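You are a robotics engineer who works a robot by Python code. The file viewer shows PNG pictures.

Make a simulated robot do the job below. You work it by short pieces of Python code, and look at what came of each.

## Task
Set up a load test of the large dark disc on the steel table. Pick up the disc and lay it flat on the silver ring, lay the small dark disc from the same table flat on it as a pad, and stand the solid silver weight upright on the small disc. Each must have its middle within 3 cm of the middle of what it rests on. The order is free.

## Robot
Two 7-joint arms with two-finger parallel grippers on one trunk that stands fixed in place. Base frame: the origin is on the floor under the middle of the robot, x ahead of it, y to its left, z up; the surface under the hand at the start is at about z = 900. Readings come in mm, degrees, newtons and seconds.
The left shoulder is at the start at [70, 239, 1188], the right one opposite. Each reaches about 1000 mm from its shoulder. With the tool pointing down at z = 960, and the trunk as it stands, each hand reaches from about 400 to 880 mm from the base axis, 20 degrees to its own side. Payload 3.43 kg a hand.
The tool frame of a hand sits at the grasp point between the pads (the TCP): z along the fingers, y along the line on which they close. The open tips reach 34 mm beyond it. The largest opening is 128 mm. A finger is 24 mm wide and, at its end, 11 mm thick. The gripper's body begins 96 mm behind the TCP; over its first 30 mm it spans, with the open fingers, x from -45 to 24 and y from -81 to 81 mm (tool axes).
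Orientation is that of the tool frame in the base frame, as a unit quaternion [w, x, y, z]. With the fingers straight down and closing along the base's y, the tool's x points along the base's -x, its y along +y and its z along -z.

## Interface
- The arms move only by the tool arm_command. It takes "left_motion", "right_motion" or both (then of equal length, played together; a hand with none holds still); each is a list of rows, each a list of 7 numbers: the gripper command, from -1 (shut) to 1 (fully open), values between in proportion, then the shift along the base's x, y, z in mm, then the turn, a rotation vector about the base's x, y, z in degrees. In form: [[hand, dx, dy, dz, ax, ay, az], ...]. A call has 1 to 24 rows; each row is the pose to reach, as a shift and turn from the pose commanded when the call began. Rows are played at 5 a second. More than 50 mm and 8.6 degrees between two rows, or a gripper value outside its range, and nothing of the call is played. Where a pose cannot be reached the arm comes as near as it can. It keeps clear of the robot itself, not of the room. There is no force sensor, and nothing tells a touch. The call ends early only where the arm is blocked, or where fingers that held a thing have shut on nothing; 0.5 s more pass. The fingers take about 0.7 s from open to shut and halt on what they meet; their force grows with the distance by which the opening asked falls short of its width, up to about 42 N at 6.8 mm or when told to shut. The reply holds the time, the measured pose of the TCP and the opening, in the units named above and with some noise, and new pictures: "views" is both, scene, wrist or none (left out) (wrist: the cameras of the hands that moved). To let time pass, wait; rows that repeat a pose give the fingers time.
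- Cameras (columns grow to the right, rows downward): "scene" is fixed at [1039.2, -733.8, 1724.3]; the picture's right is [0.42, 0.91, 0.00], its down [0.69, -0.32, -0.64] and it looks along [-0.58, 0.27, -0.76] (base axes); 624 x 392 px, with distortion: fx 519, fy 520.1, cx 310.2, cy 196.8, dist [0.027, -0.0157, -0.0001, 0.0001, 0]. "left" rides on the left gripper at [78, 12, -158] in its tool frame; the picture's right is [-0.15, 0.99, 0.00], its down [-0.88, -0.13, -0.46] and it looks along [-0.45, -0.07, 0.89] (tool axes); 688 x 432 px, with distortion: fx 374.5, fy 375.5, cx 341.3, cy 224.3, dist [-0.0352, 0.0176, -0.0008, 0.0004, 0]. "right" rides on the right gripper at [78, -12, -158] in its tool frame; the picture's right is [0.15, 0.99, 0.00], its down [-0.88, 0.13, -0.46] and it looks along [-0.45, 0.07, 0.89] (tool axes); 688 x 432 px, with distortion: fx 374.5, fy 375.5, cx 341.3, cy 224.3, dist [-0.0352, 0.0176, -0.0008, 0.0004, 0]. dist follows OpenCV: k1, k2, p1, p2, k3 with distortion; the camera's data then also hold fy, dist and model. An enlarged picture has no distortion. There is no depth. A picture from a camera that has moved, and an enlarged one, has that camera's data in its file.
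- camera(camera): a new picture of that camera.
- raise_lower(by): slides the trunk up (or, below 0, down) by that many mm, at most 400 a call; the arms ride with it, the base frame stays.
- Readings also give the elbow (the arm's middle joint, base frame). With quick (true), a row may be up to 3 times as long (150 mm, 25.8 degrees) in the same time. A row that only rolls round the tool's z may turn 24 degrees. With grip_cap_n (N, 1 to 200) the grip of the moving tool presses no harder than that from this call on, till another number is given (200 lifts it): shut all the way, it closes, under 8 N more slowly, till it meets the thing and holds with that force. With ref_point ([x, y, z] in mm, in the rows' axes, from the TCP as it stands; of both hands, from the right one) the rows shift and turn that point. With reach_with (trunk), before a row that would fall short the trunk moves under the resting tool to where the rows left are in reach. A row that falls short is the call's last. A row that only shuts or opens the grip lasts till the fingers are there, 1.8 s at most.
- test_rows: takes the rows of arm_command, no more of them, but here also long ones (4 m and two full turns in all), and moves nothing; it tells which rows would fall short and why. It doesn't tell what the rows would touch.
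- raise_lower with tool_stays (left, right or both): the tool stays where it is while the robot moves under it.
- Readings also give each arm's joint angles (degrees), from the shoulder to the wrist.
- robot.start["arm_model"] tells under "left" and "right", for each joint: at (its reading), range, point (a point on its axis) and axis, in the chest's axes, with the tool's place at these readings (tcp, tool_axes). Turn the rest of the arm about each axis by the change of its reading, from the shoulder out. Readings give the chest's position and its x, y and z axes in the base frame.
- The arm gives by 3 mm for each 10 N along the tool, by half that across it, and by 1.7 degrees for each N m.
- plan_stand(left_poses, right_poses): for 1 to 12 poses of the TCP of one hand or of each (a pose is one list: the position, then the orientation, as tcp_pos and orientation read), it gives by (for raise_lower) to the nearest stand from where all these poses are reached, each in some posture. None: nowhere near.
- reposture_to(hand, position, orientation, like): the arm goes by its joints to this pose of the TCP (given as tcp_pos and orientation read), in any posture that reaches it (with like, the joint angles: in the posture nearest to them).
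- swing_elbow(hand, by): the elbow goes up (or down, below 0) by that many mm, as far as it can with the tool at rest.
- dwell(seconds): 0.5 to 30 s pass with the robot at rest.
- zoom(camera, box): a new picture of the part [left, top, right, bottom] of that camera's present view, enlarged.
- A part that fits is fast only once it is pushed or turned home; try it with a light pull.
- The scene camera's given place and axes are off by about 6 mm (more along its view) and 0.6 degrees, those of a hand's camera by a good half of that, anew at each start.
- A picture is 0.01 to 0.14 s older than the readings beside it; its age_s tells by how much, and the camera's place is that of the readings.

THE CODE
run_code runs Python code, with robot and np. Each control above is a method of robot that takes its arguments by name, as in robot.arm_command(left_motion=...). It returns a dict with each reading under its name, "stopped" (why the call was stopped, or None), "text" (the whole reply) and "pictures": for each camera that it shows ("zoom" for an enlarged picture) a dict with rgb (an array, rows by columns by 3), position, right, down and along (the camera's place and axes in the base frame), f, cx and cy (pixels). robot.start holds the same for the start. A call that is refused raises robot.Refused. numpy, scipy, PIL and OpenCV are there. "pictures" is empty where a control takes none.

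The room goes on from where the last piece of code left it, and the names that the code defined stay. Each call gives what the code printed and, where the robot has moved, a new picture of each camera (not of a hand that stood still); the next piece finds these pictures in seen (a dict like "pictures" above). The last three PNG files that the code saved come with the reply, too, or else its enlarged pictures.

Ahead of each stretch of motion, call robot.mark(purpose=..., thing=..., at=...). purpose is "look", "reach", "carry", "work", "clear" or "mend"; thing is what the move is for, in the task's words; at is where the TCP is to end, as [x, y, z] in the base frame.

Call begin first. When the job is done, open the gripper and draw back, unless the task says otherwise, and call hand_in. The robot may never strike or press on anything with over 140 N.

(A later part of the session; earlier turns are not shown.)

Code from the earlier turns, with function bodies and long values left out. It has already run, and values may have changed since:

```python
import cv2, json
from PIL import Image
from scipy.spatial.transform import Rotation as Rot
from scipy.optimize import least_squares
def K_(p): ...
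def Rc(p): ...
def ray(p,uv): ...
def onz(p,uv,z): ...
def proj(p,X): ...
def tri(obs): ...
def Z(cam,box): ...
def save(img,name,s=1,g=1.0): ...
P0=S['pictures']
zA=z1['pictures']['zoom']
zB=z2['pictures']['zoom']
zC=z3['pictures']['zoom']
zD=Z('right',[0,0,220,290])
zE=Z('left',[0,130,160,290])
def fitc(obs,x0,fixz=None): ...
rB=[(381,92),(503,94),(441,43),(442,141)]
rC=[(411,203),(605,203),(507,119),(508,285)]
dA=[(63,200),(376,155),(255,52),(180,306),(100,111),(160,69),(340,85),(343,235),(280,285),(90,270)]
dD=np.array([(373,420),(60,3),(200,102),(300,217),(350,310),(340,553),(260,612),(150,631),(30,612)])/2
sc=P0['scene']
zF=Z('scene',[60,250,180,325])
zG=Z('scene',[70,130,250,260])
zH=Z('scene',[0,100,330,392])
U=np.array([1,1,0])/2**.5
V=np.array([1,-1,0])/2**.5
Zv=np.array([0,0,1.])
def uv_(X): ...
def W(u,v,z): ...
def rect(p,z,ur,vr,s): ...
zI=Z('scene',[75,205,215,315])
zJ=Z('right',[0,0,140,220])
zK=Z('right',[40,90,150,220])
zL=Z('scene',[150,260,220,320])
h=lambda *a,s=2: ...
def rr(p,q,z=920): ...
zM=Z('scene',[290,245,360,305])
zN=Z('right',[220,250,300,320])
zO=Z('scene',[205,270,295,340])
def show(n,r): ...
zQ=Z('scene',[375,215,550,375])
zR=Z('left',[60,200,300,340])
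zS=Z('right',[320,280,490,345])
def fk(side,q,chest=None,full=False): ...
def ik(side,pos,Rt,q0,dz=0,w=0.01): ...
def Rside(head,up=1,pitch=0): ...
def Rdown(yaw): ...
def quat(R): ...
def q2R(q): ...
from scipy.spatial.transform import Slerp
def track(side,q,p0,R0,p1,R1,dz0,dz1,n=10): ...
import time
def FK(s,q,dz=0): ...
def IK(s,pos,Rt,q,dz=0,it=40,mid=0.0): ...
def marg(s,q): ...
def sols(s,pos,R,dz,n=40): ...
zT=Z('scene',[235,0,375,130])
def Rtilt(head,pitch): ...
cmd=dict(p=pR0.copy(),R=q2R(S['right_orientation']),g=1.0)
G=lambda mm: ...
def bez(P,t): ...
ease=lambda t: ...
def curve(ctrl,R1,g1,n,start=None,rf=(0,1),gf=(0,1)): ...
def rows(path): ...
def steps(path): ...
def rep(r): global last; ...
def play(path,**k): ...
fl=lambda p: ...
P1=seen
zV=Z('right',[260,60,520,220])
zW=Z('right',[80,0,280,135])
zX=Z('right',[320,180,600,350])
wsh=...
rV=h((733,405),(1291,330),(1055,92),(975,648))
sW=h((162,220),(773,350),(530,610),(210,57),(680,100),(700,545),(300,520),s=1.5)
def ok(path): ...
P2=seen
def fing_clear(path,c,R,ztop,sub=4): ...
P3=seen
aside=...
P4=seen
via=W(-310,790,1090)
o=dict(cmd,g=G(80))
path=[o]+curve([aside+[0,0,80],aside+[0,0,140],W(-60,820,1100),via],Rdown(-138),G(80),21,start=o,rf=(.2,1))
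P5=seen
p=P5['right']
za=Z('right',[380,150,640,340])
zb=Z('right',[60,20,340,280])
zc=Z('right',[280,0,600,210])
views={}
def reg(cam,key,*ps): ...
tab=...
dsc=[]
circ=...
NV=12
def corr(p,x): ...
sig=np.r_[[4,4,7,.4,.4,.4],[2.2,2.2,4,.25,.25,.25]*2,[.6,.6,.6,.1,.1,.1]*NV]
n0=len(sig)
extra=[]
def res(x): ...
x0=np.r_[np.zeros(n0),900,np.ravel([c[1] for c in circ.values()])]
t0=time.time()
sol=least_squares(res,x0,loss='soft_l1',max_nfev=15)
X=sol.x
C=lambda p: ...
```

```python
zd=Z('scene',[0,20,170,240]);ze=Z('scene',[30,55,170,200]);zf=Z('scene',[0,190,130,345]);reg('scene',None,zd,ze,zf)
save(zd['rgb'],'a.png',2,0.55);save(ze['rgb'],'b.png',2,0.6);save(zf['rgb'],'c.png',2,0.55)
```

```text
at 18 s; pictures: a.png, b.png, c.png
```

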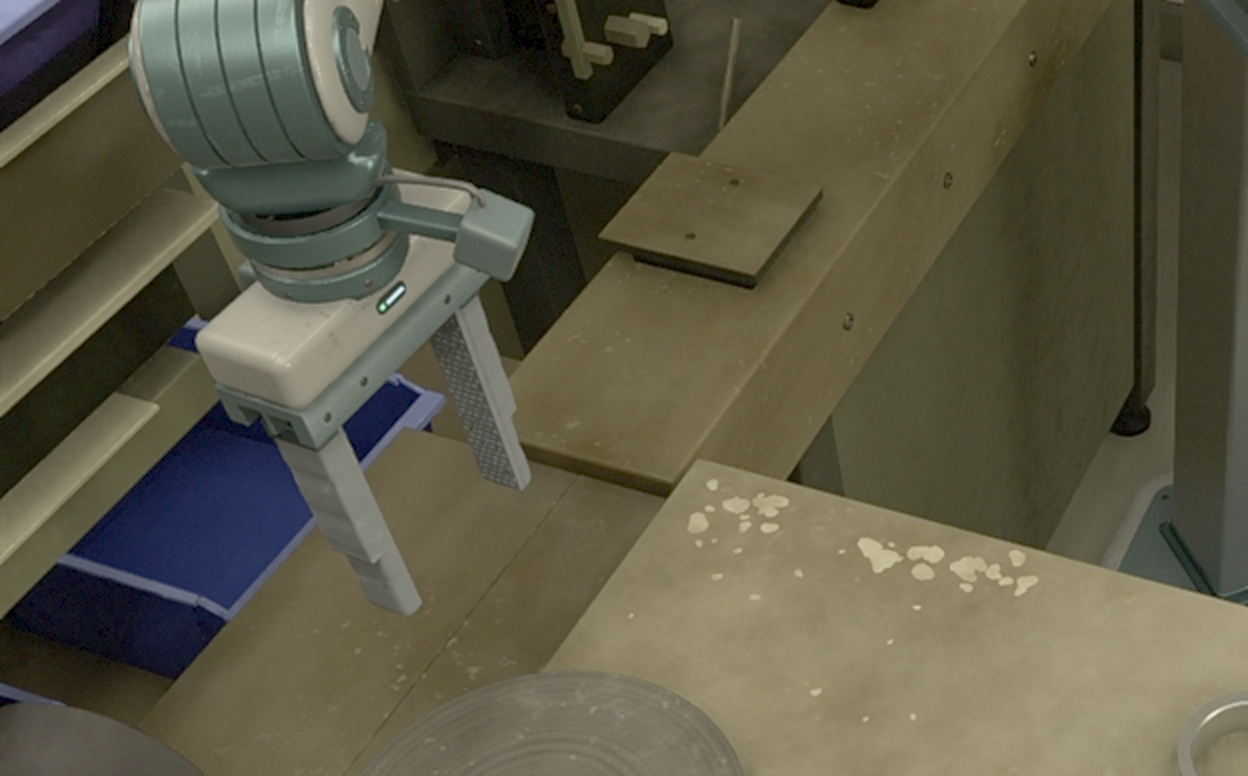

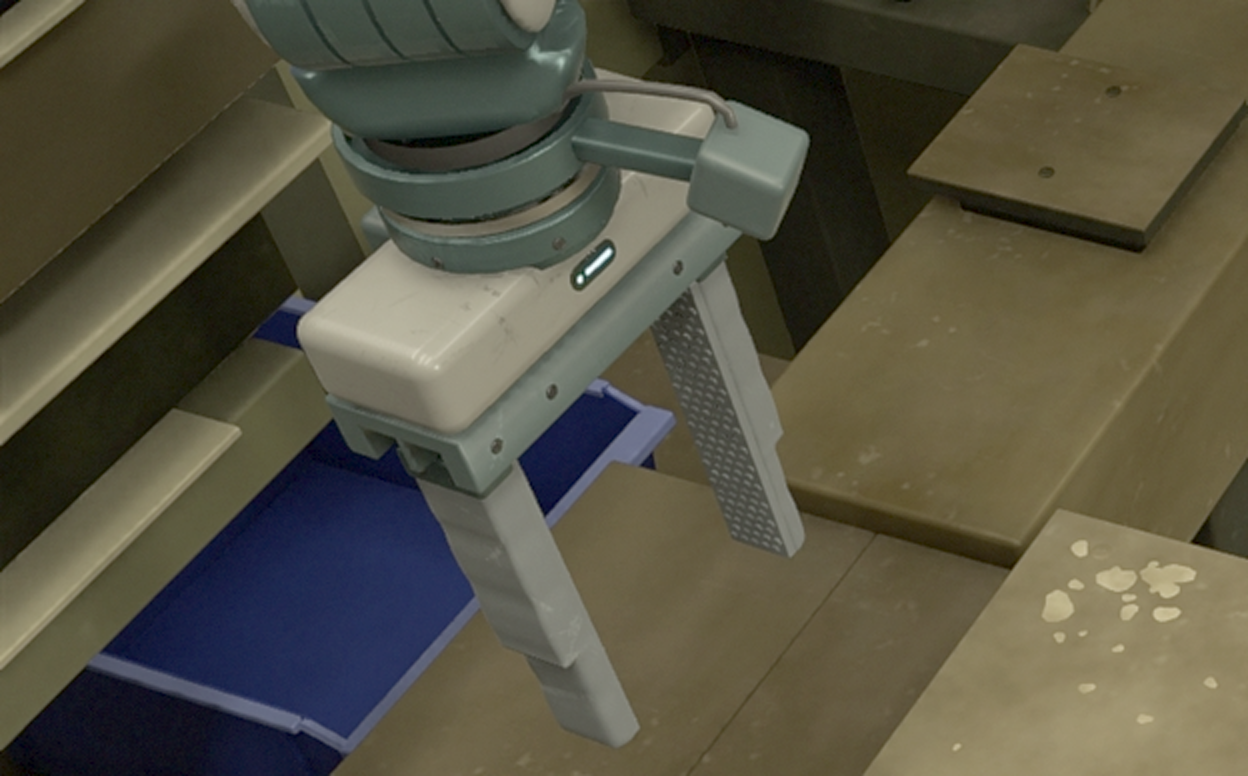

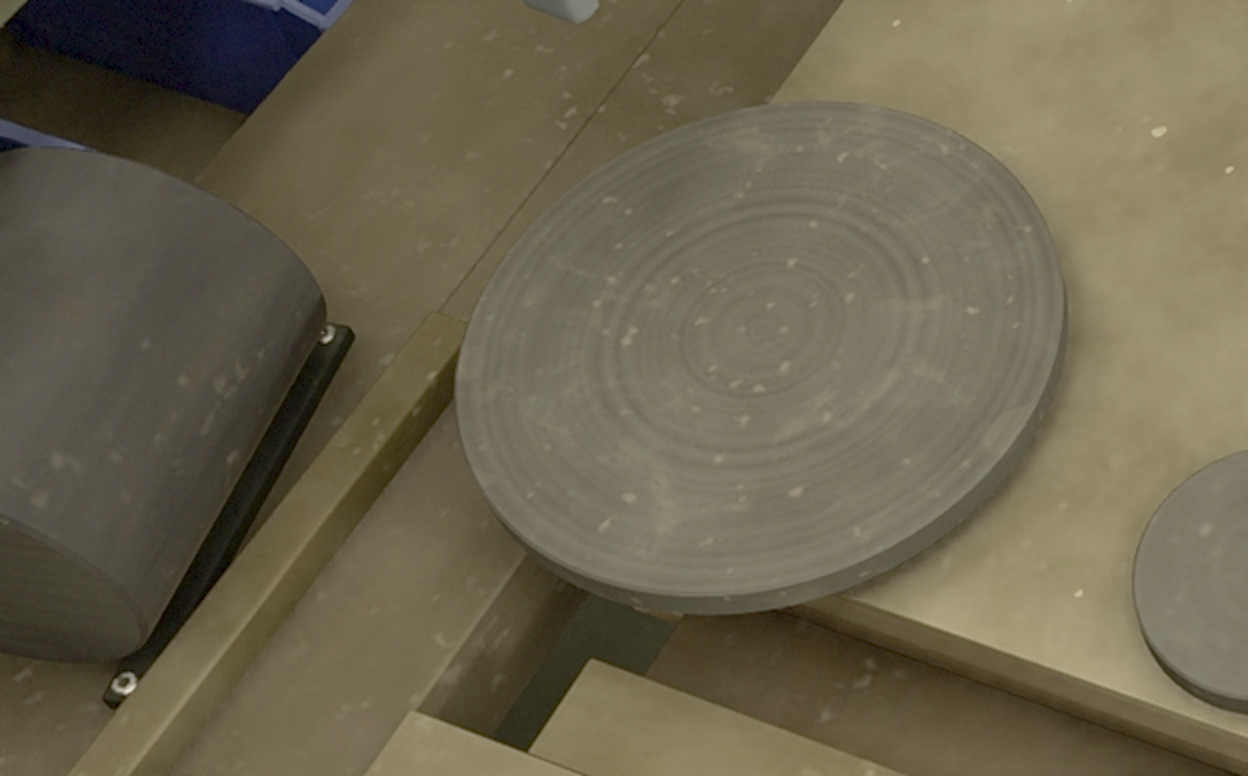

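```python
Rt=q2R(last['right_orientation']);pt=np.array(last['right_tcp_pos'])
def intool(p,uv,xx,ax=0):
    d=ray(p,uv)@Rt;o=(p['position']-pt)@Rt;return o+d*((xx-o[ax])/d[:,ax])[:,None]
print('scene x=24',intool(C(ze),h((483,496),(462,440),(430,368),(497,446),(552,391),(678,267)),24))
print('scene tips',intool(C(ze),h((638,728),(620,746),(789,557),(804,538)),12))
print('hand screws',intool(C(P5['right']),[(92,321),(217,335),(505,366),(612,375)],24))
print('hand tips z34',intool(C(zb),h((696,359),(694,452),s=1.5),34,2),intool(C(za),h((205,116),(173,243),s=1.5),34,2))
print('hand tips y',intool(C(zb),h((696,359),(694,452),s=1.5),-40,1),intool(C(za),h((205,116),(173,243),s=1.5),40,1))
print('cam housing',intool(C(ze),h((772,238),(808,140),(690,205)),0,1))
head=18;Rg=Rside(head,-1,2.0);al=np.radians(45-head)
def grasp_tcp(uA,vA,z):
    tip=W(uA,vA,z)+12*Rg[:,0];return tip-34*Rg[:,2]
gD=grasp_tcp(-328,852,915.5);print(uv_(gD))
for n,t in dict(cam=[78,-12,-158],camout=[96,-12,-150],b1=[24,68,-96],b2=[-24,68,-96],b3=[24,68,-145],wrist=[0,0,-236]).items():print(n,uv_(gD+Rg@t))
pre=gD+W(-18,-30,0)
for dz in (-60,-100,-130,-160):
    for nm,pp in (('g',gD),('pre',pre)):
        q,e=IK('right',pp,Rg,[47,109,-104,71,57,73,-45],dz);print(dz,nm,q,round(e,1))
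hi=pre+[0,0,150]
path=curve([hi],Rg,G(40),20)
ok(path)
```

```text
scene x=24 [[  24.    59.9  -88.7]
 [  24.    58.4 -108.7]
 [  24.    57.9 -134.5]
 [  24.    49.1  -98.3]
 [  24.    25.2  -98.6]
 [  24.   -32.7  -98.8]]
scene tips [[ 12.   36.3  41.2]
 [ 12.   45.1  40.5]
 [ 12.  -45.5  40.5]
 [ 12.  -54.4  39.8]]
hand screws [[  24.   -54.3 -100.5]
 [  24.   -30.6 -100.3]
 [  24.    28.  -100.3]
 [  24.    52.2  -99.7]]
hand tips z34 [[ 15.5 -41.9  34. ]
 [ -5.9 -41.   34. ]] [[15.8 38.4 34. ]
 [-6.8 38.5 34. ]]
hand tips y [[ 19.9 -40.   21. ]
 [ -2.9 -40.   27.2]] [[13.9 40.  39.9]
 [-9.3 40.  39.6]]
cam housing [[  99.3    0.  -159.2]
 [ 122.1    0.  -198.1]
 [  74.     0.  -162.1]]
[-363.7  847.3  916.7]
cam [-539.5  845.3  934.2]
camout [-540.5  864.9  933.9]
b1 [-462.2  824.   852.1]
b2 [-440.4  781.2  852.1]
b3 [-505.9  801.8  853.8]
wrist [-573.9  740.2  924.9]
-60 g [  47.    96.1 -115.4   50.6   58.8   88.5  -42.1] 0.0
-60 pre [  48.1   99.  -119.7   54.6   59.6   90.7  -45.1] 0.0
-100 g [  46.2  101.  -107.1   54.9   52.7   84.6  -39. ] 0.3
-100 pre [  46.9  104.  -111.3   58.6   54.    86.9  -41.9] 0.2
-130 g [  45.2  104.1 -101.9   57.3   49.6   82.5  -36.5] 0.1
-130 pre [  45.8  107.1 -106.2   60.9   51.1   84.8  -39.3] 0.1
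-160 g [ 44.1 106.9 -97.2  59.2  47.2  80.8 -33.8] 0.1
-160 pre [  44.8  109.9 -101.6   62.7   48.7   83.2  -36.6] 0.1
(np.float64(5.994568761999512), np.float64(10.006732428757852)) every row is in reach
at 18 s; pictures: scene
```

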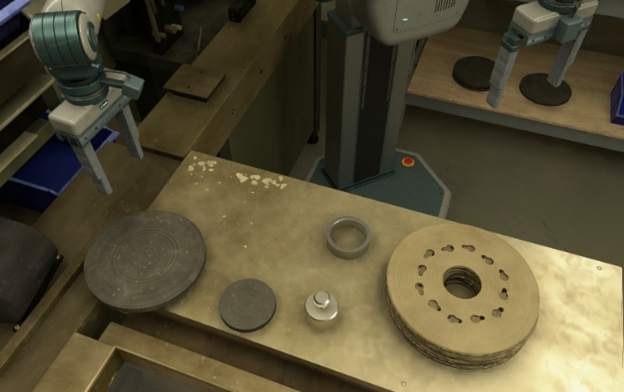

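```python
Rt5,pt5=Rt.copy(),pt.copy()
def mount_only(p,x):
    y=x.copy();y[18:]=0;return corr(p,y)
def grip_res(x):
    def it(p,uv,xx,ax):
        p=mount_only(p,x);d=ray(p,uv)@Rt5;o=(p['position']-pt5)@Rt5;return o+d*((xx-o[ax])/d[:,ax])[:,None]
    a=it(zb,h((696,359),(694,452),s=1.5),34,2);b=it(za,h((205,116),(173,243),s=1.5),34,2);s=it(P5['right'],[(92,321),(217,335),(505,366),(612,375)],24,0)
    return np.r_[a[:,0].mean()/.6,b[:,0].mean()/.6,(a[:,1].mean()+40)/.4,(b[:,1].mean()-40)/.4,s[:,1].mean()/.3,(s[0,2]-s[3,2])/.5]
sig[18:]=np.tile([1.5,1.5,1.5,.2,.2,.2],NV)
def res2(x): return np.r_[res(x),grip_res(x)]
sol=least_squares(res2,X,loss='soft_l1',max_nfev=15);X=sol.x
np.set_printoptions(precision=2);print(sol.cost,X[:12],X[18:54].reshape(-1,6),X[n0],grip_res(X));np.set_printoptions(precision=1)
for n,c in zip(circ,X[n0+1:].reshape(-1,4)):print(n,c,uv_(c[:3]))
print('table end',uv_(onz(C(zb),h((400,279),(600,297),(820,316),s=1.5),X[n0])))
head=22;Rg=Rside(head,-1,1.5)
gD=grasp_tcp(-328,852,915.5);pre=gD+W(-42,-32,0);hi=pre+[0,0,110]
for P in ([hi],[hi,pre],[hi,pre,gD]):
    ok([dict(p=p,R=Rg,g=G(40)) for p in P])
print(robot.plan_stand(right_poses=[fl(gD)+quat(Rg),fl(pre)+quat(Rg)])['text'])
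```

```text
56.531038257298775 [-2.75  5.56 -6.16  0.31  0.02 -0.18 -0.35  0.58  0.73  0.16 -0.02  0.12] [[-2.45  0.66 -0.15 -0.07  0.15  0.12]
 [ 0.77 -0.54 -0.25  0.05  0.14  0.08]
 [-0.19 -0.36 -0.27  0.03 -0.02 -0.03]
 [ 0.33 -0.54 -0.54  0.04  0.03  0.  ]
 [-0.   -0.    0.    0.   -0.   -0.  ]
 [-0.02 -1.22  0.05  0.53 -0.14 -0.04]] 899.8695808614746 [ 1.11  0.16 -0.15  2.02 -0.86 -0.65]
ring [ 542.4 -425.4  925.4   42.8] [ 82.8 684.4 925.4]
w [ 609.7 -515.3  939.5   26.7] [ 66.8 795.5 939.5]
small [ 593.3 -650.   912.6   49.5] [-40.1 879.2 912.6]
big [ 426.7 -787.7  921.8  109.2] [-255.3  858.7  921.8]
table end [[-326.1  611.2  899.9]
 [-326.   685.8  899.9]
 [-325.7  769.2  899.9]]
(np.float64(118.441583477828), np.float64(131.4830244660945)) every row is in reach
(np.float64(118.441583477828), np.float64(131.4830244660945)) every row is in reach
(np.float64(118.441583477828), np.float64(131.4830244660945)) every row is in reach
by: -200.0
at 18 s; pictures: scene
```

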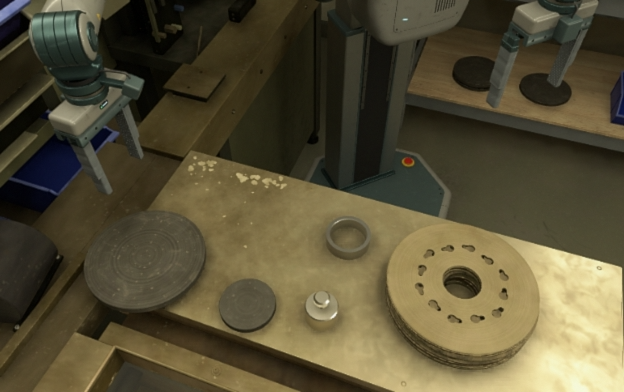

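```python
def trap(t,a=0.22):
    t=float(np.clip(t,0,1));v=1/(1-a)
    return v*t*t/(2*a) if t<a else (1-v*(1-t)**2/(2*a) if t>1-a else v*(t-a/2))
def curve(ctrl,R1,g1,n,start=None,rf=(0,1),gf=(0,1),pe=ease):
    st=start or cmd;sl=Slerp([0,1],Rot.from_matrix([st['R'],R1]));out=[]
    for t in np.linspace(0,1,n+1)[1:]:
        a=trap((t-rf[0])/(rf[1]-rf[0]));b=np.clip((t-gf[0])/(gf[1]-gf[0]),0,1)
        out.append(dict(p=bez([st['p']]+list(ctrl),pe(t)),R=sl(a).as_matrix(),g=st['g']+(g1-st['g'])*b))
    return out
pre=gD+W(-18,-76,0);hi=pre+[0,0,100]
path=curve([hi+[0,0,50],hi],Rg,G(42),22,gf=(0,.5))
if ok(path):
    robot.mark(purpose='reach',thing='large dark disc',at=fl(hi))
    r=play(path)
```

```text
(np.float64(7.615049629089307), np.float64(7.662180912942597)) every row is in reach
t 21.2 stop stopped in row 9 (right hand): the arm was blocked; the commanded pose is now the measured one tcp [312.2, -793.1, 1082.4] cmd [ 277.  -817.2 1016.4] rot err [-73.5  16.9  63.5] gap 49.3 
  q [37.3, 108.1, -45.9, 64.6, -49.4, 95.7, -57.0] elbow [20.3, -655.0, 1292.8] chest [4.4, -1.4, 1187.3]
time_s: 21.2
left_tcp_pos: [519.2, -65.0, 1155.5]
left_orientation: [-0.001, -0.001, 1.0, 0.0]
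left_finger_gap: 127.9
left_joint angles: [103.9, 7.1, -75.4, 93.6, -74.8, 104.9, -89.7]
left_elbow: [486.5, 260.7, 1296.4]
right_tcp_pos: [312.2, -793.1, 1082.4]
right_orientation: [-0.18, 0.961, 0.174, 0.121]
right_finger_gap: 49.3
right_joint angles: [37.3, 108.1, -45.9, 64.6, -49.4, 95.7, -57.0]
right_elbow: [20.3, -655.0, 1292.8]
right joints allow a turn about the tool's z of: [290.0, -120.0]
trunk travel left (down, up): [-668.0, 272.0]
chest position: [4.4, -1.4, 1187.3]
chest axes: [[1.0, -0.0002, -0.0033], [0.0002, 1.0, 0.0017], [0.0033, -0.0017, 1.0]]
stopped in row 9 (right hand): the arm was blocked; the commanded pose is now the measured one
at 22 s; pictures: scene, right
```

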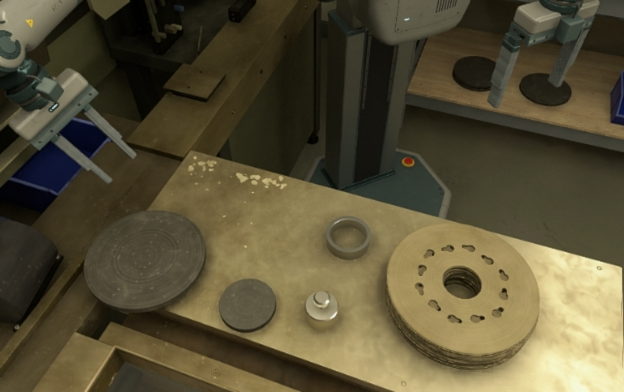

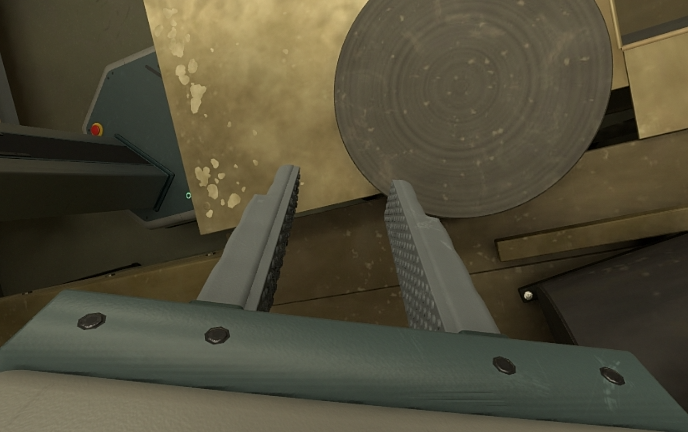

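```python
P6=seen;blocked=path
cmd.update(p=np.array(r['right_tcp_pos']),R=q2R(r['right_orientation']),g=G(49))
q=np.array(r['right_joint angles']);p_,R_,P_,A_=FK('right',q);print('now wrist',uv_(P_[5]),'elbow',uv_(P_[3]),'tcp',uv_(p_),proj(sc,P_[5]))
for i in range(4,11):
    w=blocked[i];q,e=IK('right',w['p'],w['R'],q);P_=FK('right',q)[2]
    print(i+1,'ang to now',round(np.degrees(Rot.from_matrix(w['R']@cmd['R'].T).magnitude()),1),'wrist',uv_(P_[5]),'elbow',uv_(P_[3]),q)
zg=Z('scene',[0,0,200,125]);zh=Z('scene',[0,60,200,185]);reg('scene',None,zg,zh)
save(zg['rgb'],'a.png',2,0.55);save(zh['rgb'],'b.png',2,0.55);save(P4['scene']['rgb'][:260,:260],'c.png',4,0.55)
```

```text
now wrist [-434.8  815.4 1298.3] elbow [-447.4  477.5 1290.5] tcp [-340.9  778.7 1084.9] [[-18.   45.7]]
5 ang to now 13.1 wrist [-383.1  812.6 1311.2] elbow [-442.4  479.8 1300.5] [ 33.4 108.7 -39.9  71.6 -58.8  92.9 -58.4]
6 ang to now 5.4 wrist [-411.4  817.7 1301. ] elbow [-444.   481.1 1292.2] [ 35.3 107.8 -42.9  67.2 -53.8  94.3 -57.5]
7 ang to now 2.2 wrist [-439.6  820.3 1288.1] elbow [-445.7  482.1 1284. ] [ 37.3 107.  -46.6  62.9 -48.5  95.6 -56.5]
8 ang to now 9.9 wrist [-467.1  820.5 1272.7] elbow [-447.4  482.9 1276. ] [ 39.4 106.3 -50.9  58.9 -42.7  96.6 -55.5]
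9 ang to now 17.5 wrist [-493.4  818.4 1255.1] elbow [-449.1  483.3 1268. ] [ 41.7 105.7 -55.8  55.3 -36.6  97.5 -54.3]
10 ang to now 25.2 wrist [-517.8  813.8 1235.5] elbow [-450.9  483.2 1260.3] [ 43.9 105.2 -61.5  52.1 -29.8  98.2 -53. ]
11 ang to now 32.9 wrist [-539.9  807.1 1214.3] elbow [-453.   482.4 1252.9] [ 46.3 104.8 -67.9  49.5 -22.5  98.5 -51.7]
at 22 s; pictures: a.png, b.png, c.png
```

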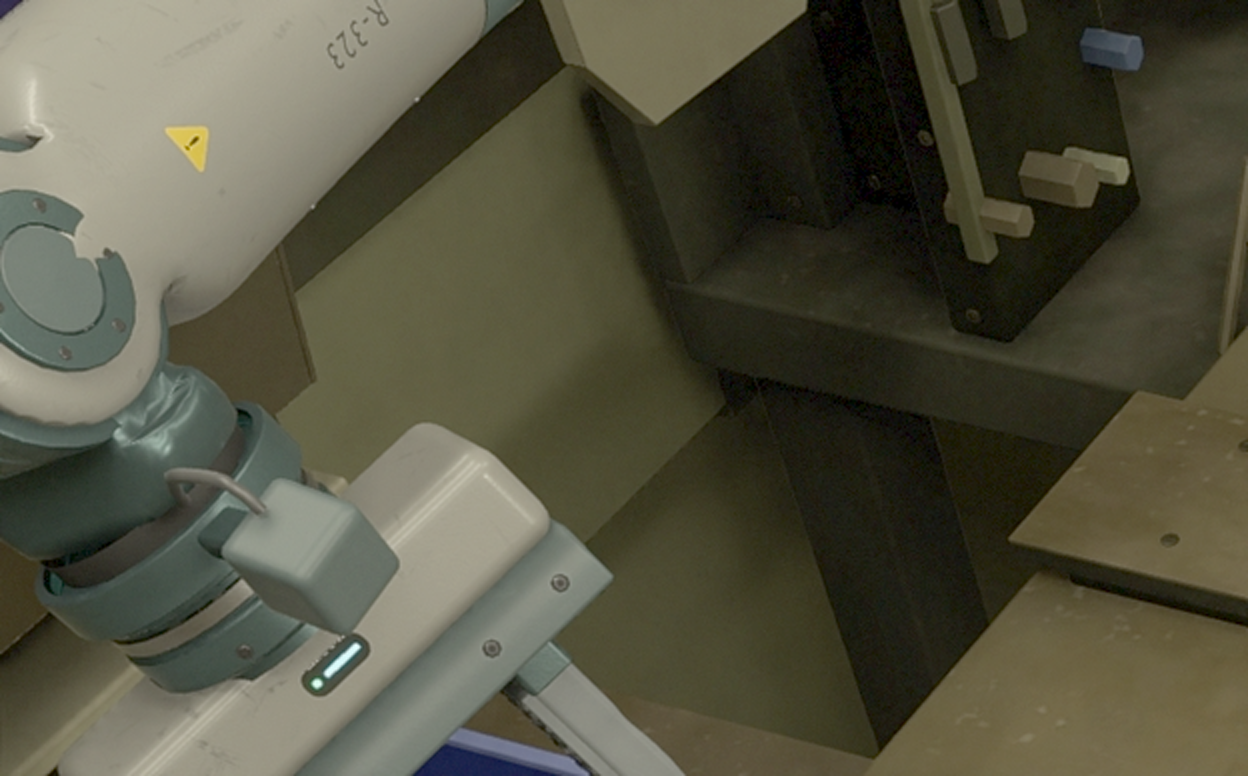

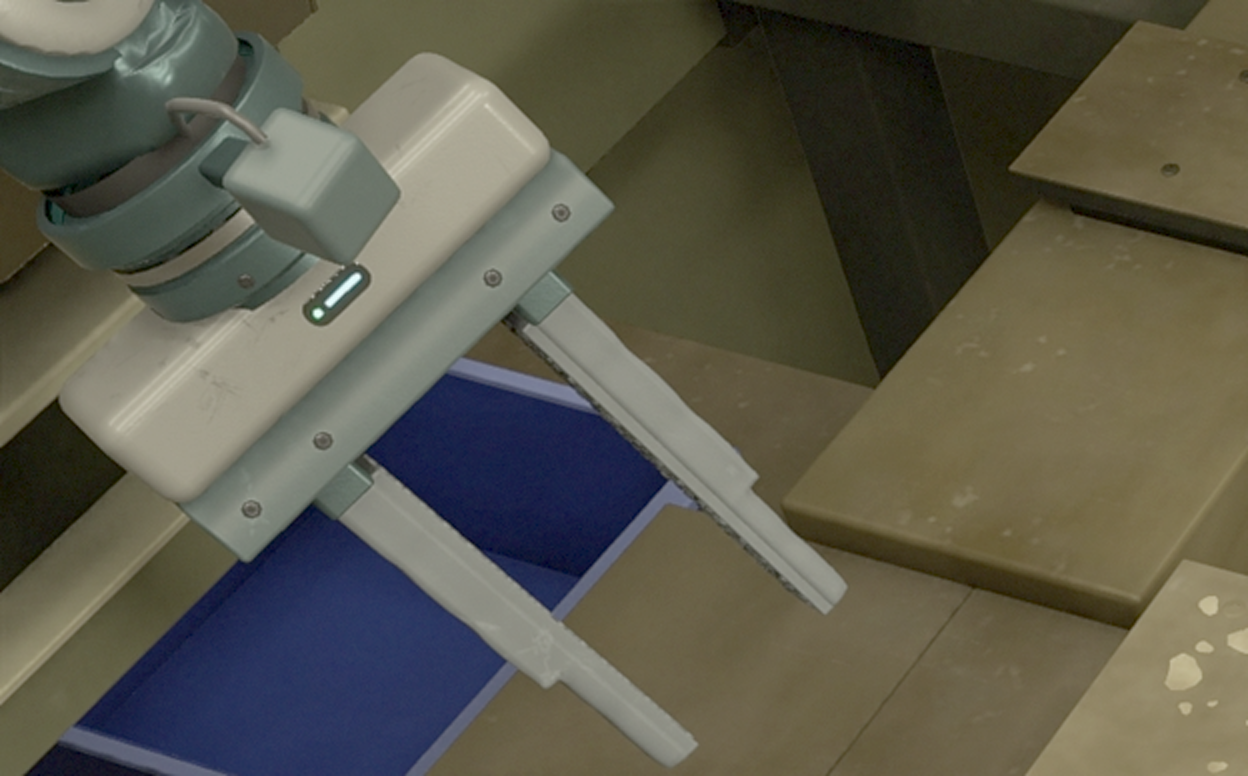

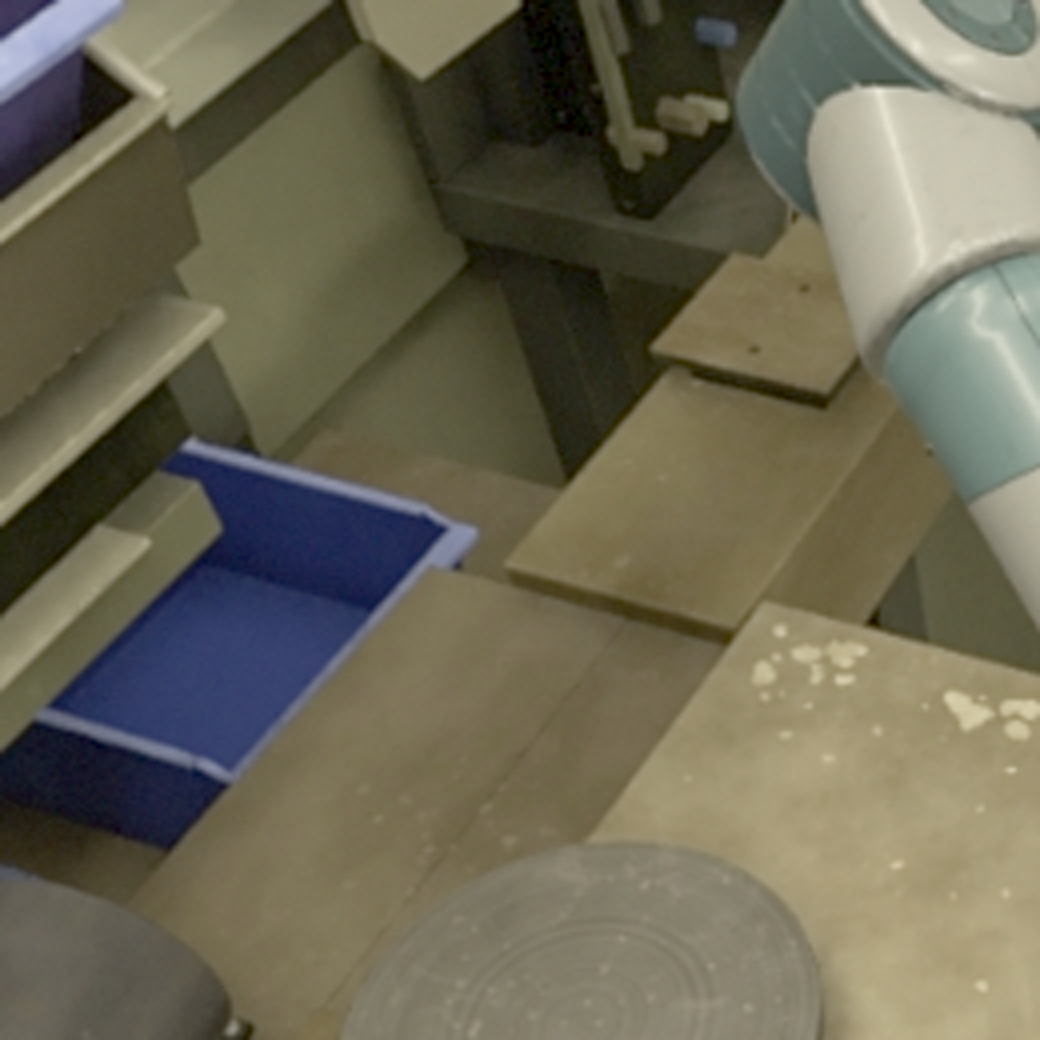

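```python
from matplotlib.path import Path as MP
```

```text
Traceback (most recent call last):
  File "code31", line 2, in <module>
    from matplotlib.path import Path as MP
ModuleNotFoundError: No module named 'matplotlib'
at 22 s; pictures: none, as the robot has not moved
```

```python
from scipy.spatial import cKDTree
poly=np.array([(-60,-200),(31,0),(42,24),(50,62),(56,79),(63,112),(56,133),(0,188),(-300,480),(-600,480),(-600,-200)],np.float32)
gu,gv,gz=np.meshgrid(np.arange(-700,-479,10),np.arange(400,1000,10),np.arange(850,1420,10))
GP=gu.reshape(-1,1)*U+gv.reshape(-1,1)*V+gz.reshape(-1,1)*Zv
cc=(GP-C(sc)['position'])@Rc(C(sc)).T;px=cc[:,:2]/cc[:,2:]*523+[sc['cx'],sc['cy']]
ins=np.array([cv2.pointPolygonTest(poly,(float(a),float(b)),False)>=0 for a,b in px]);tree=cKDTree(GP[ins])
def arm_clear(q,dz):
    p,R,P,A=FK('right',q,dz)
    pts=[P[3]+(P[5]-P[3])*t for t in np.linspace(0,1,10)]+[p+R@[0,0,z] for z in (-200,-160)]+[p+R@[0,y,-120] for y in (-45,45)]+[p+R@[82,-12,-165]]
    rad=list(np.linspace(62,46,10))+[42,42,36,36,22]
    d=tree.query(np.array(pts))[0]-rad;return d.min(),int(d.argmin())
def sim(path,q,dz=0,verbose=3):
    m=1e9
    for i,w in enumerate(path):
        d=w.get('dz',dz);q,e=IK('right',w['p'],w['R'],q,d);c=arm_clear(q,d);m=min(m,c[0]);P=FK('right',q,d)[2]
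        if verbose and (i%verbose==0 or i==len(path)-1):print(i+1,q,round(e,1),'clear',round(c[0]),c[1],'wrist',uv_(P[5]),'elbow',uv_(P[3]))
    return q,m
qn=np.array(last['right_joint angles']);print('now',arm_clear(qn,0))
for head in (0,-6,-12):
    Rg=Rside(head,-1,1.5);gD=grasp_tcp(-329,848,915.5);pre=gD+W(-14,-78,0)
    for dz in (0,-100):
        for nm,pp in (('g',gD),('pre',pre),('hi',pre+[0,0,70])):
            q,e=IK('right',pp,Rg,[50,109,-104,71,57,73,-45],dz);P=FK('right',q,dz)[2];print(head,dz,nm,q,round(e,1),np.round(arm_clear(q,dz)),uv_(P[5]),uv_(P[3]))
```

```text
now (np.float64(-10.56909628964592), 5)
0 0 g [  55.8   99.9 -126.9   71.5   75.3   74.   -62.6] 0.0 [10.  7.] [-528.4  665.6  922.5] [-457.   484.9 1199.4]
0 0 pre [  57.9  106.8 -132.7   82.6   73.3   76.9  -70. ] 0.0 [19. 14.] [-542.4  587.7  922.5] [-483.4  445.1 1223.6]
0 0 hi [  53.7  116.  -119.3   89.2   67.    69.   -65. ] 0.0 [-17.  14.] [-542.4  587.6  992.5] [-499.7  401.4 1271.7]
0 -100 g [  51.6  112.  -108.4   80.8   64.9   62.6  -55.9] 0.1 [13.  7.] [-528.4  665.6  922.6] [-486.2  430.7 1162.4]
0 -100 pre [  52.3  119.3 -114.7   91.4   65.1   66.3  -62.5] 0.0 [19. 14.] [-542.4  587.6  922.5] [-502.8  384.8 1190.3]
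0 -100 hi [  49.6  126.3 -105.3   95.    61.4   61.5  -55.5] 0.0 [-17.  14.] [-542.4  587.6  992.5] [-503.8  349.7 1229.9]
-6 0 g [  58.5  102.8 -126.6   78.8   79.8   68.2  -69.2] 0.0 [29.  7.] [-508.2  645.8  922.5] [-468.2  469.5 1208.4]
-6 0 pre [  60.1  109.5 -132.6   88.9   77.9   72.   -75.7] 0.0 [25. 14.] [-522.2  567.8  922.6] [-492.4  428.7 1229.5]
-6 0 hi [  56.2  118.5 -119.8   95.3   72.5   63.4  -71.2] 0.0 [-11.  14.] [-522.2  567.8  992.5] [-507.3  382.8 1275.3]
-6 -100 g [  54.4  114.6 -108.9   87.7   71.    56.1  -63. ] 0.0 [33.  8.] [-508.2  645.8  922.5] [-494.9  412.9 1167.5]
-6 -100 pre [  54.7  121.9 -115.1   97.5   70.8   60.5  -68.8] 0.0 [25. 14.] [-522.2  567.8  922.5] [-509.6  365.7 1193.5]
-6 -100 hi [  51.8  128.8 -105.6  101.1   67.5   55.   -61.9] 0.0 [-11.  14.] [-522.2  567.8  992.5] [-509.   329.8 1232.6]
-12 0 g [  61.4  105.2 -126.8   85.3   85.8   63.5  -76.7] 0.1 [43. 14.] [-486.1  628.2  922.6] [-477.6  455.4 1213.3]
-12 0 pre [  62.9  111.9 -133.    94.7   83.4   67.7  -82.3] 0.1 [38. 14.] [-500.1  550.2  922.6] [-500.9  412.5 1231.6]
-12 0 hi [  59.2  120.9 -120.3  101.1   79.    58.4  -78.6] 0.1 [ 3. 14.] [-500.1  550.1  992.5] [-514.7  364.2 1274.8]
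-12 -100 g [  58.3  116.9 -109.8   93.9   78.4   49.9  -71.8] 0.0 [43. 14.] [-486.1  628.2  922.5] [-503.9  394.8 1166.7]
-12 -100 pre [  57.9  124.2 -115.6  103.3   77.7   55.   -76.4] 0.1 [38. 14.] [-500.1  550.1  922.5] [-516.9  346.1 1191.8]
-12 -100 hi [  55.   131.1 -105.7  106.9   74.9   48.4  -69.8] 0.2 [ 3. 14.] [-500.1  550.   992.6] [-515.6  308.8 1229.2]
at 22 s; pictures: none, as the robot has not moved
```

```python
for e_ in [(-447,478,1290),(-468,470,1208),(-492,429,1229),(-550,429,1229),(-520,500,1080)]: print(e_,proj(sc,W(*e_)))
for z in (1100,1200,1300):print('box corner',uv_(onz(sc,[(105,20),(88,0),(130,0),(31,0)],z)).round().tolist())
head=-7;Rg=Rside(head,-1,1.5);gD=grasp_tcp(-329,846,915.5);pre=gD+W(-17,-64,0);hi=pre+W(12,0,55)
print(uv_(cmd['p']),uv_(hi),np.degrees(Rot.from_matrix(Rg@cmd['R'].T).magnitude()))
path=curve([W(-270,750,1060),W(-220,740,1020),W(-270,760,995),hi],Rg,G(42),24,rf=(0.08,.92),gf=(0,.3))
q,m=sim(path,qn,0,2);print(m);ok(path)
```

```text
(-447, 478, 1290) [[113.7 -53. ]]
(-468, 470, 1208) [[119.2 -13.7]]
(-492, 429, 1229) [[117.4 -35.9]]
(-550, 429, 1229) [[ 92.4 -40.9]]
(-520, 500, 1080) [[107.3  46.3]]
box corner [[-559.0, 441.0, 1100.0], [-643.0, 384.0, 1100.0], [-554.0, 350.0, 1100.0], [-763.0, 429.0, 1100.0]]
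box corner [[-435.0, 571.0, 1200.0], [-505.0, 523.0, 1200.0], [-430.0, 495.0, 1200.0], [-606.0, 561.0, 1200.0]]
box corner [[-311.0, 701.0, 1300.0], [-368.0, 662.0, 1300.0], [-307.0, 639.0, 1300.0], [-450.0, 693.0, 1300.0]]
[-340.   781.6 1082.4] [-364.4  762.6  971.4] 118.80183388769761
1 [ 37.  107.7 -45.6  64.7 -49.8  95.4 -56.6] 0.0 clear -9 5 wrist [-431.7  817.3 1295.7] elbow [-446.4  479.5 1288.9]
3 [ 38.1 108.5 -47.5  67.4 -48.4  93.3 -54.8] 0.2 clear -5 5 wrist [-424.2  812.3 1290.9] elbow [-449.3  475.  1291. ]
5 [ 41.6 109.8 -53.5  71.  -42.4  88.4 -50.7] 0.0 clear -8 6 wrist [-426.1  800.6 1274.6] elbow [-457.2  464.2 1291.6]
7 [ 47.2 112.  -63.8  75.6 -31.7  79.9 -45.8] 0.0 clear -19 6 wrist [-439.3  778.8 1242.6] elbow [-470.6  445.4 1289.9]
9 [ 53.2 114.5 -74.9  81.4 -20.3  69.7 -42.9] 0.0 clear -26 7 wrist [-451.2  749.5 1200.8] elbow [-485.1  423.5 1284.6]
11 [ 59.7 116.6 -85.8  86.7  -9.   60.  -42.7] 0.0 clear -26 9 wrist [-460.9  716.7 1154.8] elbow [-499.2  402.  1272.7]
13 [ 67.5 118.6 -96.8  90.9   2.3  52.  -44.5] 0.0 clear -20 9 wrist [-470.4  682.8 1108.1] elbow [-512.9  379.9 1252.5]
15 [  76.6  121.1 -107.2   93.8   13.1   45.8  -46.9] 0.0 clear 2 9 wrist [-479.7  649.2 1064.1] elbow [-525.7  354.8 1224.2]
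17 [  86.1  124.6 -115.7   95.9   22.5   40.3  -48.6] 0.0 clear 1 14 wrist [-486.1  616.9 1025.7] elbow [-536.   325.  1189.2]
19 [  94.3  128.8 -121.    97.6   29.8   35.1  -49.3] 0.0 clear 7 14 wrist [-488.6  590.3  997.2] elbow [-541.   294.8 1153.3]
21 [  98.   131.1 -123.1   97.1   33.    33.4  -49. ] 0.0 clear 8 14 wrist [-496.2  577.9  982.6] elbow [-541.6  279.1 1134.5]
23 [  98.1  131.2 -123.6   95.2   33.2   35.   -48.3] 0.1 clear 2 14 wrist [-507.8  576.6  978. ] elbow [-541.6  278.3 1133.9]
24 [  98.   131.2 -123.7   94.9   33.1   35.4  -48.1] 0.0 clear 1 14 wrist [-509.7  576.7  977.5] elbow [-541.6  278.6 1134.2]
-31.526082802711684
(np.float64(13.969850194527966), np.float64(7.555061678857472)) every row is in reach
at 22 s; pictures: scene
```

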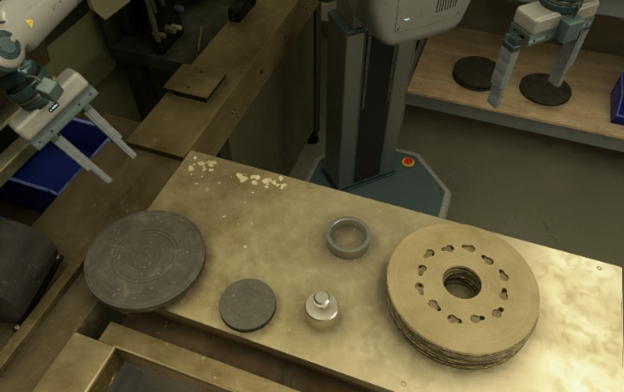

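```python
for tu,tv,tz in ((-250,750,1000),(-290,740,995)):
  via2=W(tu,tv,tz)
  for seed in ([20,118,-95,105,95,70,-100],):
    qg,e=IK('right',via2,Rg,seed,0);print('target',tu,qg,e)
    for t in np.linspace(0,1,11):
        q=qn+(qg-qn)*t;p,Rm,P,A=FK('right',q)
        low=min((p+Rm@np.array(c))[2] for c in [(0,64,-96),(0,-64,-96),(0,32,34),(0,-32,34),(0,64,-145)])
        print(round(t,1),'tcp',uv_(p),'wrist',uv_(P[5]),'elbow',uv_(P[3]),np.round(arm_clear(q,0)),round(low))
    st=dict(p=via2,R=Rg,g=G(42))
    pth=curve([pre+W(20,-10,60),pre+W(0,-10,25),pre],Rg,G(42),8,start=st)+[dict(p=gD,R=Rg,g=G(42))]
    sim(pth,qg,0,1)
```

```text
target -250 [ 21.5 114.5 -93.4 114.   95.9  70.2 -91.9] 0.1581787183737386
0.0 tcp [-340.9  778.7 1084.9] wrist [-434.8  815.4 1298.3] elbow [-447.4  477.5 1290.5] [-11.   5.] 1044
0.1 tcp [-286.8  752.1 1076.1] wrist [-417.1  812.3 1263.5] elbow [-447.3  476.7 1293. ] [-1.  5.] 1035
0.2 tcp [-239.9  725.5 1075.4] wrist [-403.1  803.9 1226.8] elbow [-447.2  475.7 1295.7] [8. 5.] 1036
0.3 tcp [-201.5  704.  1081.4] wrist [-392.8  790.1 1189.5] elbow [-447.1  474.6 1298.5] [17.  5.] 1046
0.4 tcp [-172.6  691.8 1091.1] wrist [-386.2  771.  1152.8] elbow [-447.   473.4 1301.6] [24.  6.] 1059
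0.5 tcp [-154.2  690.8 1100. ] wrist [-382.8  746.6 1118. ] elbow [-446.9  472.1 1304.9] [33.  6.] 1058
0.6 tcp [-147.4  700.4 1103. ] wrist [-382.2  717.4 1086.2] elbow [-446.6  470.7 1308.5] [42.  7.] 1039
0.7 tcp [-153.3  717.4 1096. ] wrist [-383.9  683.8 1058.4] elbow [-446.3  469.2 1312.4] [55.  8.] 1015
0.8 tcp [-172.6  736.2 1076.1] wrist [-387.1  646.5 1035.4] elbow [-445.9  467.8 1316.5] [75.  8.] 990
0.9 tcp [-205.3  749.5 1043.3] wrist [-391.1  606.2 1017.8] elbow [-445.3  466.2 1320.9] [77. 14.] 964
1.0 tcp [-249.9  749.9 1000. ] wrist [-395.1  564.  1006.1] elbow [-444.5  464.7 1325.7] [77. 14.] 938
1 [ 21.3 114.3 -94.8 112.2  94.7  71.6 -90. ] 0.0 clear 68 14 wrist [-408.5  564.4 1003. ] elbow [-444.7  465.1 1324.4]
2 [ 20.9 113.4 -98.2 107.7  92.5  74.9 -86. ] 0.0 clear 48 14 wrist [-439.1  565.2  994.3] elbow [-445.3  467.6 1318.1]
3 [  20.7  111.5 -102.1  102.1   91.    78.8  -82. ] 0.0 clear 31 14 wrist [-472.4  566.2  981. ] elbow [-446.1  473.  1305.1]
4 [  20.6  108.9 -105.4   96.7   90.6   82.3  -79.2] 0.0 clear 18 14 wrist [-498.4  567.6  964.8] elbow [-446.3  480.1 1287.4]
5 [  20.6  106.3 -107.8   92.6   91.    84.7  -77.5] 0.0 clear 14 14 wrist [-513.5  569.8  948.6] elbow [-445.6  487.  1269.4]
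6 [  20.7  104.1 -109.    89.9   91.5   85.9  -76.7] 0.0 clear 17 14 wrist [-519.9  572.7  934.9] elbow [-444.4  492.5 1254.7]
7 [  20.7  102.8 -109.5   88.3   91.9   86.3  -76.5] 0.2 clear 22 14 wrist [-521.4  575.4  925.8] elbow [-443.3  496.  1245.2]
8 [  20.7  102.3 -109.6   87.7   92.1   86.4  -76.4] 0.0 clear 25 14 wrist [-521.6  576.7  922.5] elbow [-442.8  497.3 1241.7]
9 [  22.8  100.  -102.7   80.3   90.7   77.4  -71.4] 0.1 clear 33 7 wrist [-504.6  640.6  922.5] elbow [-438.3  505.  1225.2]
target -290 [ 21.4 114.7 -98.9 110.2  92.4  75.1 -87.3] 0.07005235601998938
0.0 tcp [-340.9  778.7 1084.9] wrist [-434.8  815.4 1298.3] elbow [-447.4  477.5 1290.5] [-11.   5.] 1044
0.1 tcp [-292.2  750.5 1073.1] wrist [-420.4  812.3 1261.4] elbow [-447.4  476.5 1292.9] [-2.  5.] 1032
0.2 tcp [-250.3  722.8 1069.1] wrist [-410.1  803.7 1222.8] elbow [-447.5  475.4 1295.4] [5. 5.] 1029
0.3 tcp [-216.1  700.6 1071.8] wrist [-403.8  789.5 1183.9] elbow [-447.6  474.1 1298.2] [11.  6.] 1034
0.4 tcp [-190.8  687.5 1078.3] wrist [-401.4  769.7 1146. ] elbow [-447.7  472.7 1301.2] [15.  6.] 1045
0.5 tcp [-175.3  685.4 1084.6] wrist [-402.3  744.4 1110.4] elbow [-447.8  471.1 1304.5] [20.  7.] 1043
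0.6 tcp [-171.2  693.6 1086.1] wrist [-406.2  713.9 1078.2] elbow [-447.8  469.4 1308.2] [25.  8.] 1025
0.7 tcp [-179.9  709.2 1079.1] wrist [-412.2  678.9 1050.5] elbow [-447.7  467.6 1312.2] [37.  8.] 1002
0.8 tcp [-202.6  726.7 1061.2] wrist [-419.6  640.1 1028. ] elbow [-447.4  465.7 1316.5] [59.  9.] 979
0.9 tcp [-239.6  739.3 1032.4] wrist [-427.6  598.1 1011.4] elbow [-447.   463.8 1321.3] [50. 14.] 956
1.0 tcp [-289.9  740.   995. ] wrist [-435.2  554.1 1001.1] elbow [-446.3  461.8 1326.4] [51. 14.] 934
1 [ 21.3 114.4 -99.7 108.8  91.9  75.8 -86.1] 0.1 clear 45 14 wrist [-443.6  555.6  998.7] elbow [-446.5  462.9 1324. ]
2 [  21.2  113.2 -101.6  105.1   91.    77.8  -83.5] 0.0 clear 34 14 wrist [-463.1  559.2  991.3] elbow [-447.   466.4 1316.2]
3 [  21.2  111.3 -104.1  100.5   90.3   80.3  -80.8] 0.0 clear 23 14 wrist [-485.2  563.   979.4] elbow [-447.5  472.1 1303. ]
4 [  21.3  108.8 -106.5   96.1   90.3   82.7  -78.7] 0.0 clear 15 14 wrist [-503.4  566.4  964.2] elbow [-447.5  479.1 1286.2]
5 [  21.4  106.3 -108.4   92.5   90.7   84.6  -77.4] 0.0 clear 13 14 wrist [-514.8  569.5  948.4] elbow [-446.6  486.  1269. ]
6 [  21.4  104.2 -109.5   89.8   91.3   85.6  -76.7] 0.0 clear 16 14 wrist [-520.1  572.7  934.9] elbow [-445.3  491.5 1254.6]
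7 [  21.5  102.8 -110.    88.3   91.8   86.1  -76.5] 0.2 clear 22 14 wrist [-521.4  575.4  925.8] elbow [-444.1  495.1 1245.1]
8 [  21.5  102.3 -110.2   87.7   91.9   86.2  -76.4] 0.0 clear 25 14 wrist [-521.6  576.7  922.5] elbow [-443.5  496.4 1241.7]
9 [  23.5  100.  -103.3   80.3   90.6   77.2  -71.4] 0.1 clear 33 7 wrist [-504.6  640.6  922.5] elbow [-438.9  504.4 1225. ]
at 22 s; pictures: none, as the robot has not moved
```

```python
via2=W(-262,748,1000)
qg,e=IK('right',via2,Rg,[20,118,-95,105,95,70,-100],0);print(qg,e)
robot.mark(purpose='mend',thing='large dark disc',at=fl(via2))
r=robot.reposture_to(hand='right',position=fl(via2),orientation=quat(Rg),like=fl(qg))
cmd.update(p=via2,R=Rg);rep(r);print(r['text'])
```

```text
[ 21.4 114.8 -94.9 112.9  94.7  71.5 -90.3] 0.11006163142454908
t 26.1 stop None tcp [344.4, -714.5, 1001.0] cmd [ 343.7 -714.2 1000. ] rot err [-0.2  0.  -0.1] gap 49.3 
  q [22.0, 115.3, -95.4, 113.7, 94.7, 71.6, -90.9] elbow [8.9, -642.7, 1331.1] chest [3.7, -4.0, 1188.2]
time_s: 26.1
left_tcp_pos: [519.6, -66.1, 1156.9]
left_orientation: [-0.001, -0.001, 1.0, 0.0]
left_finger_gap: 127.9
left_joint angles: [103.9, 7.1, -75.4, 93.4, -74.8, 105.0, -89.9]
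left_elbow: [486.5, 260.7, 1296.4]
right_tcp_pos: [344.4, -714.5, 1001.0]
right_orientation: [0.461, -0.475, 0.536, -0.524]
right_finger_gap: 49.3
right_joint angles: [22.0, 115.3, -95.4, 113.7, 94.7, 71.6, -90.9]
right_elbow: [8.9, -642.7, 1331.1]
trunk travel left (down, up): [-668.0, 272.0]
chest position: [3.7, -4.0, 1188.2]
chest axes: [[1.0, 0.0, -0.0026], [0.0, 1.0, 0.0025], [0.0026, -0.0025, 1.0]]
at 26 s; pictures: scene, right
```

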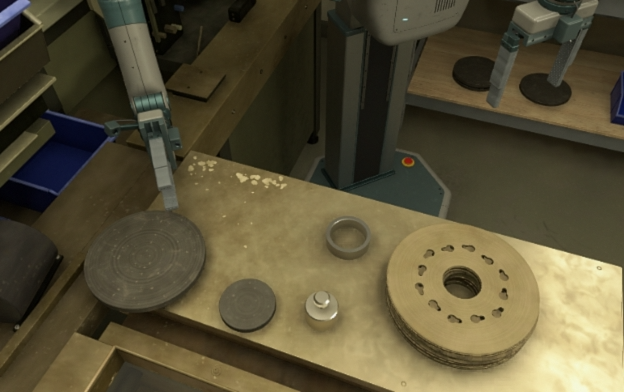

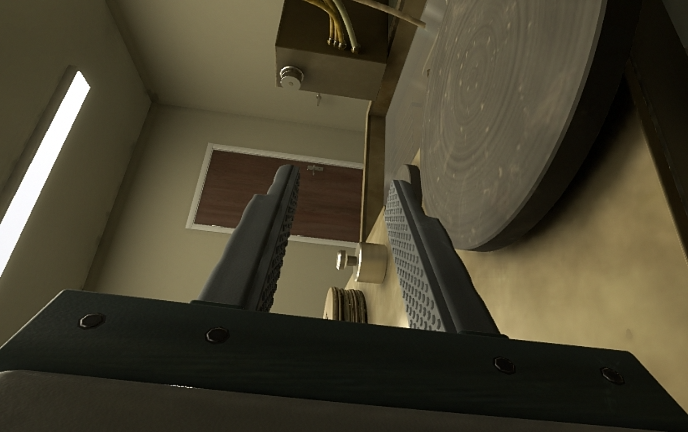

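```python
P7=seen
zi=Z('right',[400,0,688,280]);reg('right',7,P7['right'],zi);reg('right',6,P6['right']);save(zi['rgb'],'a.png',2,0.55)
def circle_pts(c,z,R,n=180):
    a=np.linspace(0,2*np.pi,n);return np.c_[c[0]+R*np.cos(a),c[1]+R*np.sin(a),np.full(n,z)]
def overlay(p,curves,name,s=2,g=.55):
    im=cv2.resize((255*(p['rgb']/255.)**g).astype(np.uint8),None,fx=s,fy=s,interpolation=cv2.INTER_CUBIC)
    for Xs in curves:
        Xs=Xs[((Xs-p['position'])@p['along'])>20]
        for q in proj(p,Xs):
            if abs(q).max()<3000:cv2.circle(im,(int((q[0]+.5)*s),int((q[1]+.5)*s)),1,(255,0,0),-1)
    Image.fromarray(im).save(name)
big=X[n0+1:].reshape(-1,4)[3]
edge=np.array([W(-326,v,900) for v in range(565,935,3)])
overlay(C(zi),[circle_pts(big,921.8,109.2),circle_pts(big,909.5,109.2),edge],'b.png')
def hand_clear(path):
    m=[1e9]*3;L=[cmd]+path
    for a,b in zip(L,L[1:]):
      for t in (0,.5,1):
        p=a['p']*(1-t)+b['p']*t;g=((a['g']*(1-t)+b['g']*t)+1)*32
        pts=[(x,g+(11 if z>-8 else 17),z) for x in(-12,12) for z in (34,10,-8,-30,-60,-96)]+[(x,64,z) for x in (-24,24) for z in (-96,-145)]+[(-45,20,-96),(0,46,-236)]
        q=uv_(np.array(pts)@b['R'].T+p)
        m[0]=min(m[0],np.max([-326-q[:,0],563-q[:,1],q[:,2]-900],0).min())
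        m[1]=min(m[1],np.maximum(np.hypot(q[:,0]+255.3,q[:,1]-858.7)-109.2,q[:,2]-922).min())
        m[2]=min(m[2],np.where(q[:,1]<575,q[:,2]-864,q[:,2]-845).min())
    return np.round(m,1)
cmd['g']=G(49)
pre=gD+W(-14,-68,0)
path=curve([W(-340,725,995),W(-378,725,960),pre+W(0,-12,8),pre],Rg,G(40),11,gf=(0,.3))
print(hand_clear(path));sim(path,np.array(last['right_joint angles']),0,1);ok(path)
```

```text
[13.1 10.8  9.9]
1 [ 21.8 114.9 -96.1 112.3  94.   72.1 -89.4] 0.1 clear 63 14 wrist [-414.4  560.  1005.6] elbow [-446.   461.4 1327.7]
2 [ 21.6 114.9 -98.5 110.5  92.5  74.5 -87.4] 0.0 clear 51 14 wrist [-432.6  555.1 1003.1] elbow [-446.5  460.8 1327.6]
3 [  21.4  114.4 -101.7  107.7   91.    77.7  -85. ] 0.0 clear 40 14 wrist [-456.2  549.8  997.2] elbow [-447.3  461.9 1323.7]
4 [  21.4  112.9 -104.9  104.2   90.    80.9  -82.8] 0.0 clear 27 14 wrist [-479.5  546.5  987. ] elbow [-448.4  465.7 1314. ]
5 [  21.5  110.8 -107.7  100.3   89.8   83.6  -81. ] 0.0 clear 22 14 wrist [-498.2  546.6  973.3] elbow [-449.   471.8 1299.5]
6 [  21.7  108.4 -109.6   96.7   90.1   85.4  -79.6] 0.0 clear 16 14 wrist [-510.3  550.2  958.1] elbow [-448.8  478.7 1282.9]
7 [  21.9  106.1 -110.6   93.6   90.7   86.3  -78.7] 0.0 clear 18 14 wrist [-516.4  556.2  944. ] elbow [-447.8  485.  1267.5]
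8 [  22.1  104.4 -110.9   91.3   91.2   86.4  -78.1] 0.3 clear 20 14 wrist [-518.3  562.7  933.2] elbow [-446.5  489.8 1255.6]
9 [  22.2  103.3 -110.9   89.8   91.5   86.3  -77.6] 0.1 clear 24 14 wrist [-518.6  568.2  926.5] elbow [-445.4  492.9 1248. ]
10 [  22.3  102.8 -110.8   89.    91.7   86.1  -77.3] 0.0 clear 26 14 wrist [-518.6  571.6  923.4] elbow [-444.8  494.3 1244.3]
11 [  22.3  102.6 -110.8   88.8   91.7   86.   -77.2] 0.0 clear 26 14 wrist [-518.7  572.7  922.5] elbow [-444.7  494.8 1243.2]
(np.float64(25.590669922316952), np.float64(1.0869315652381614e-14)) every row is in reach
at 26 s; pictures: scene, a.png, b.png
```

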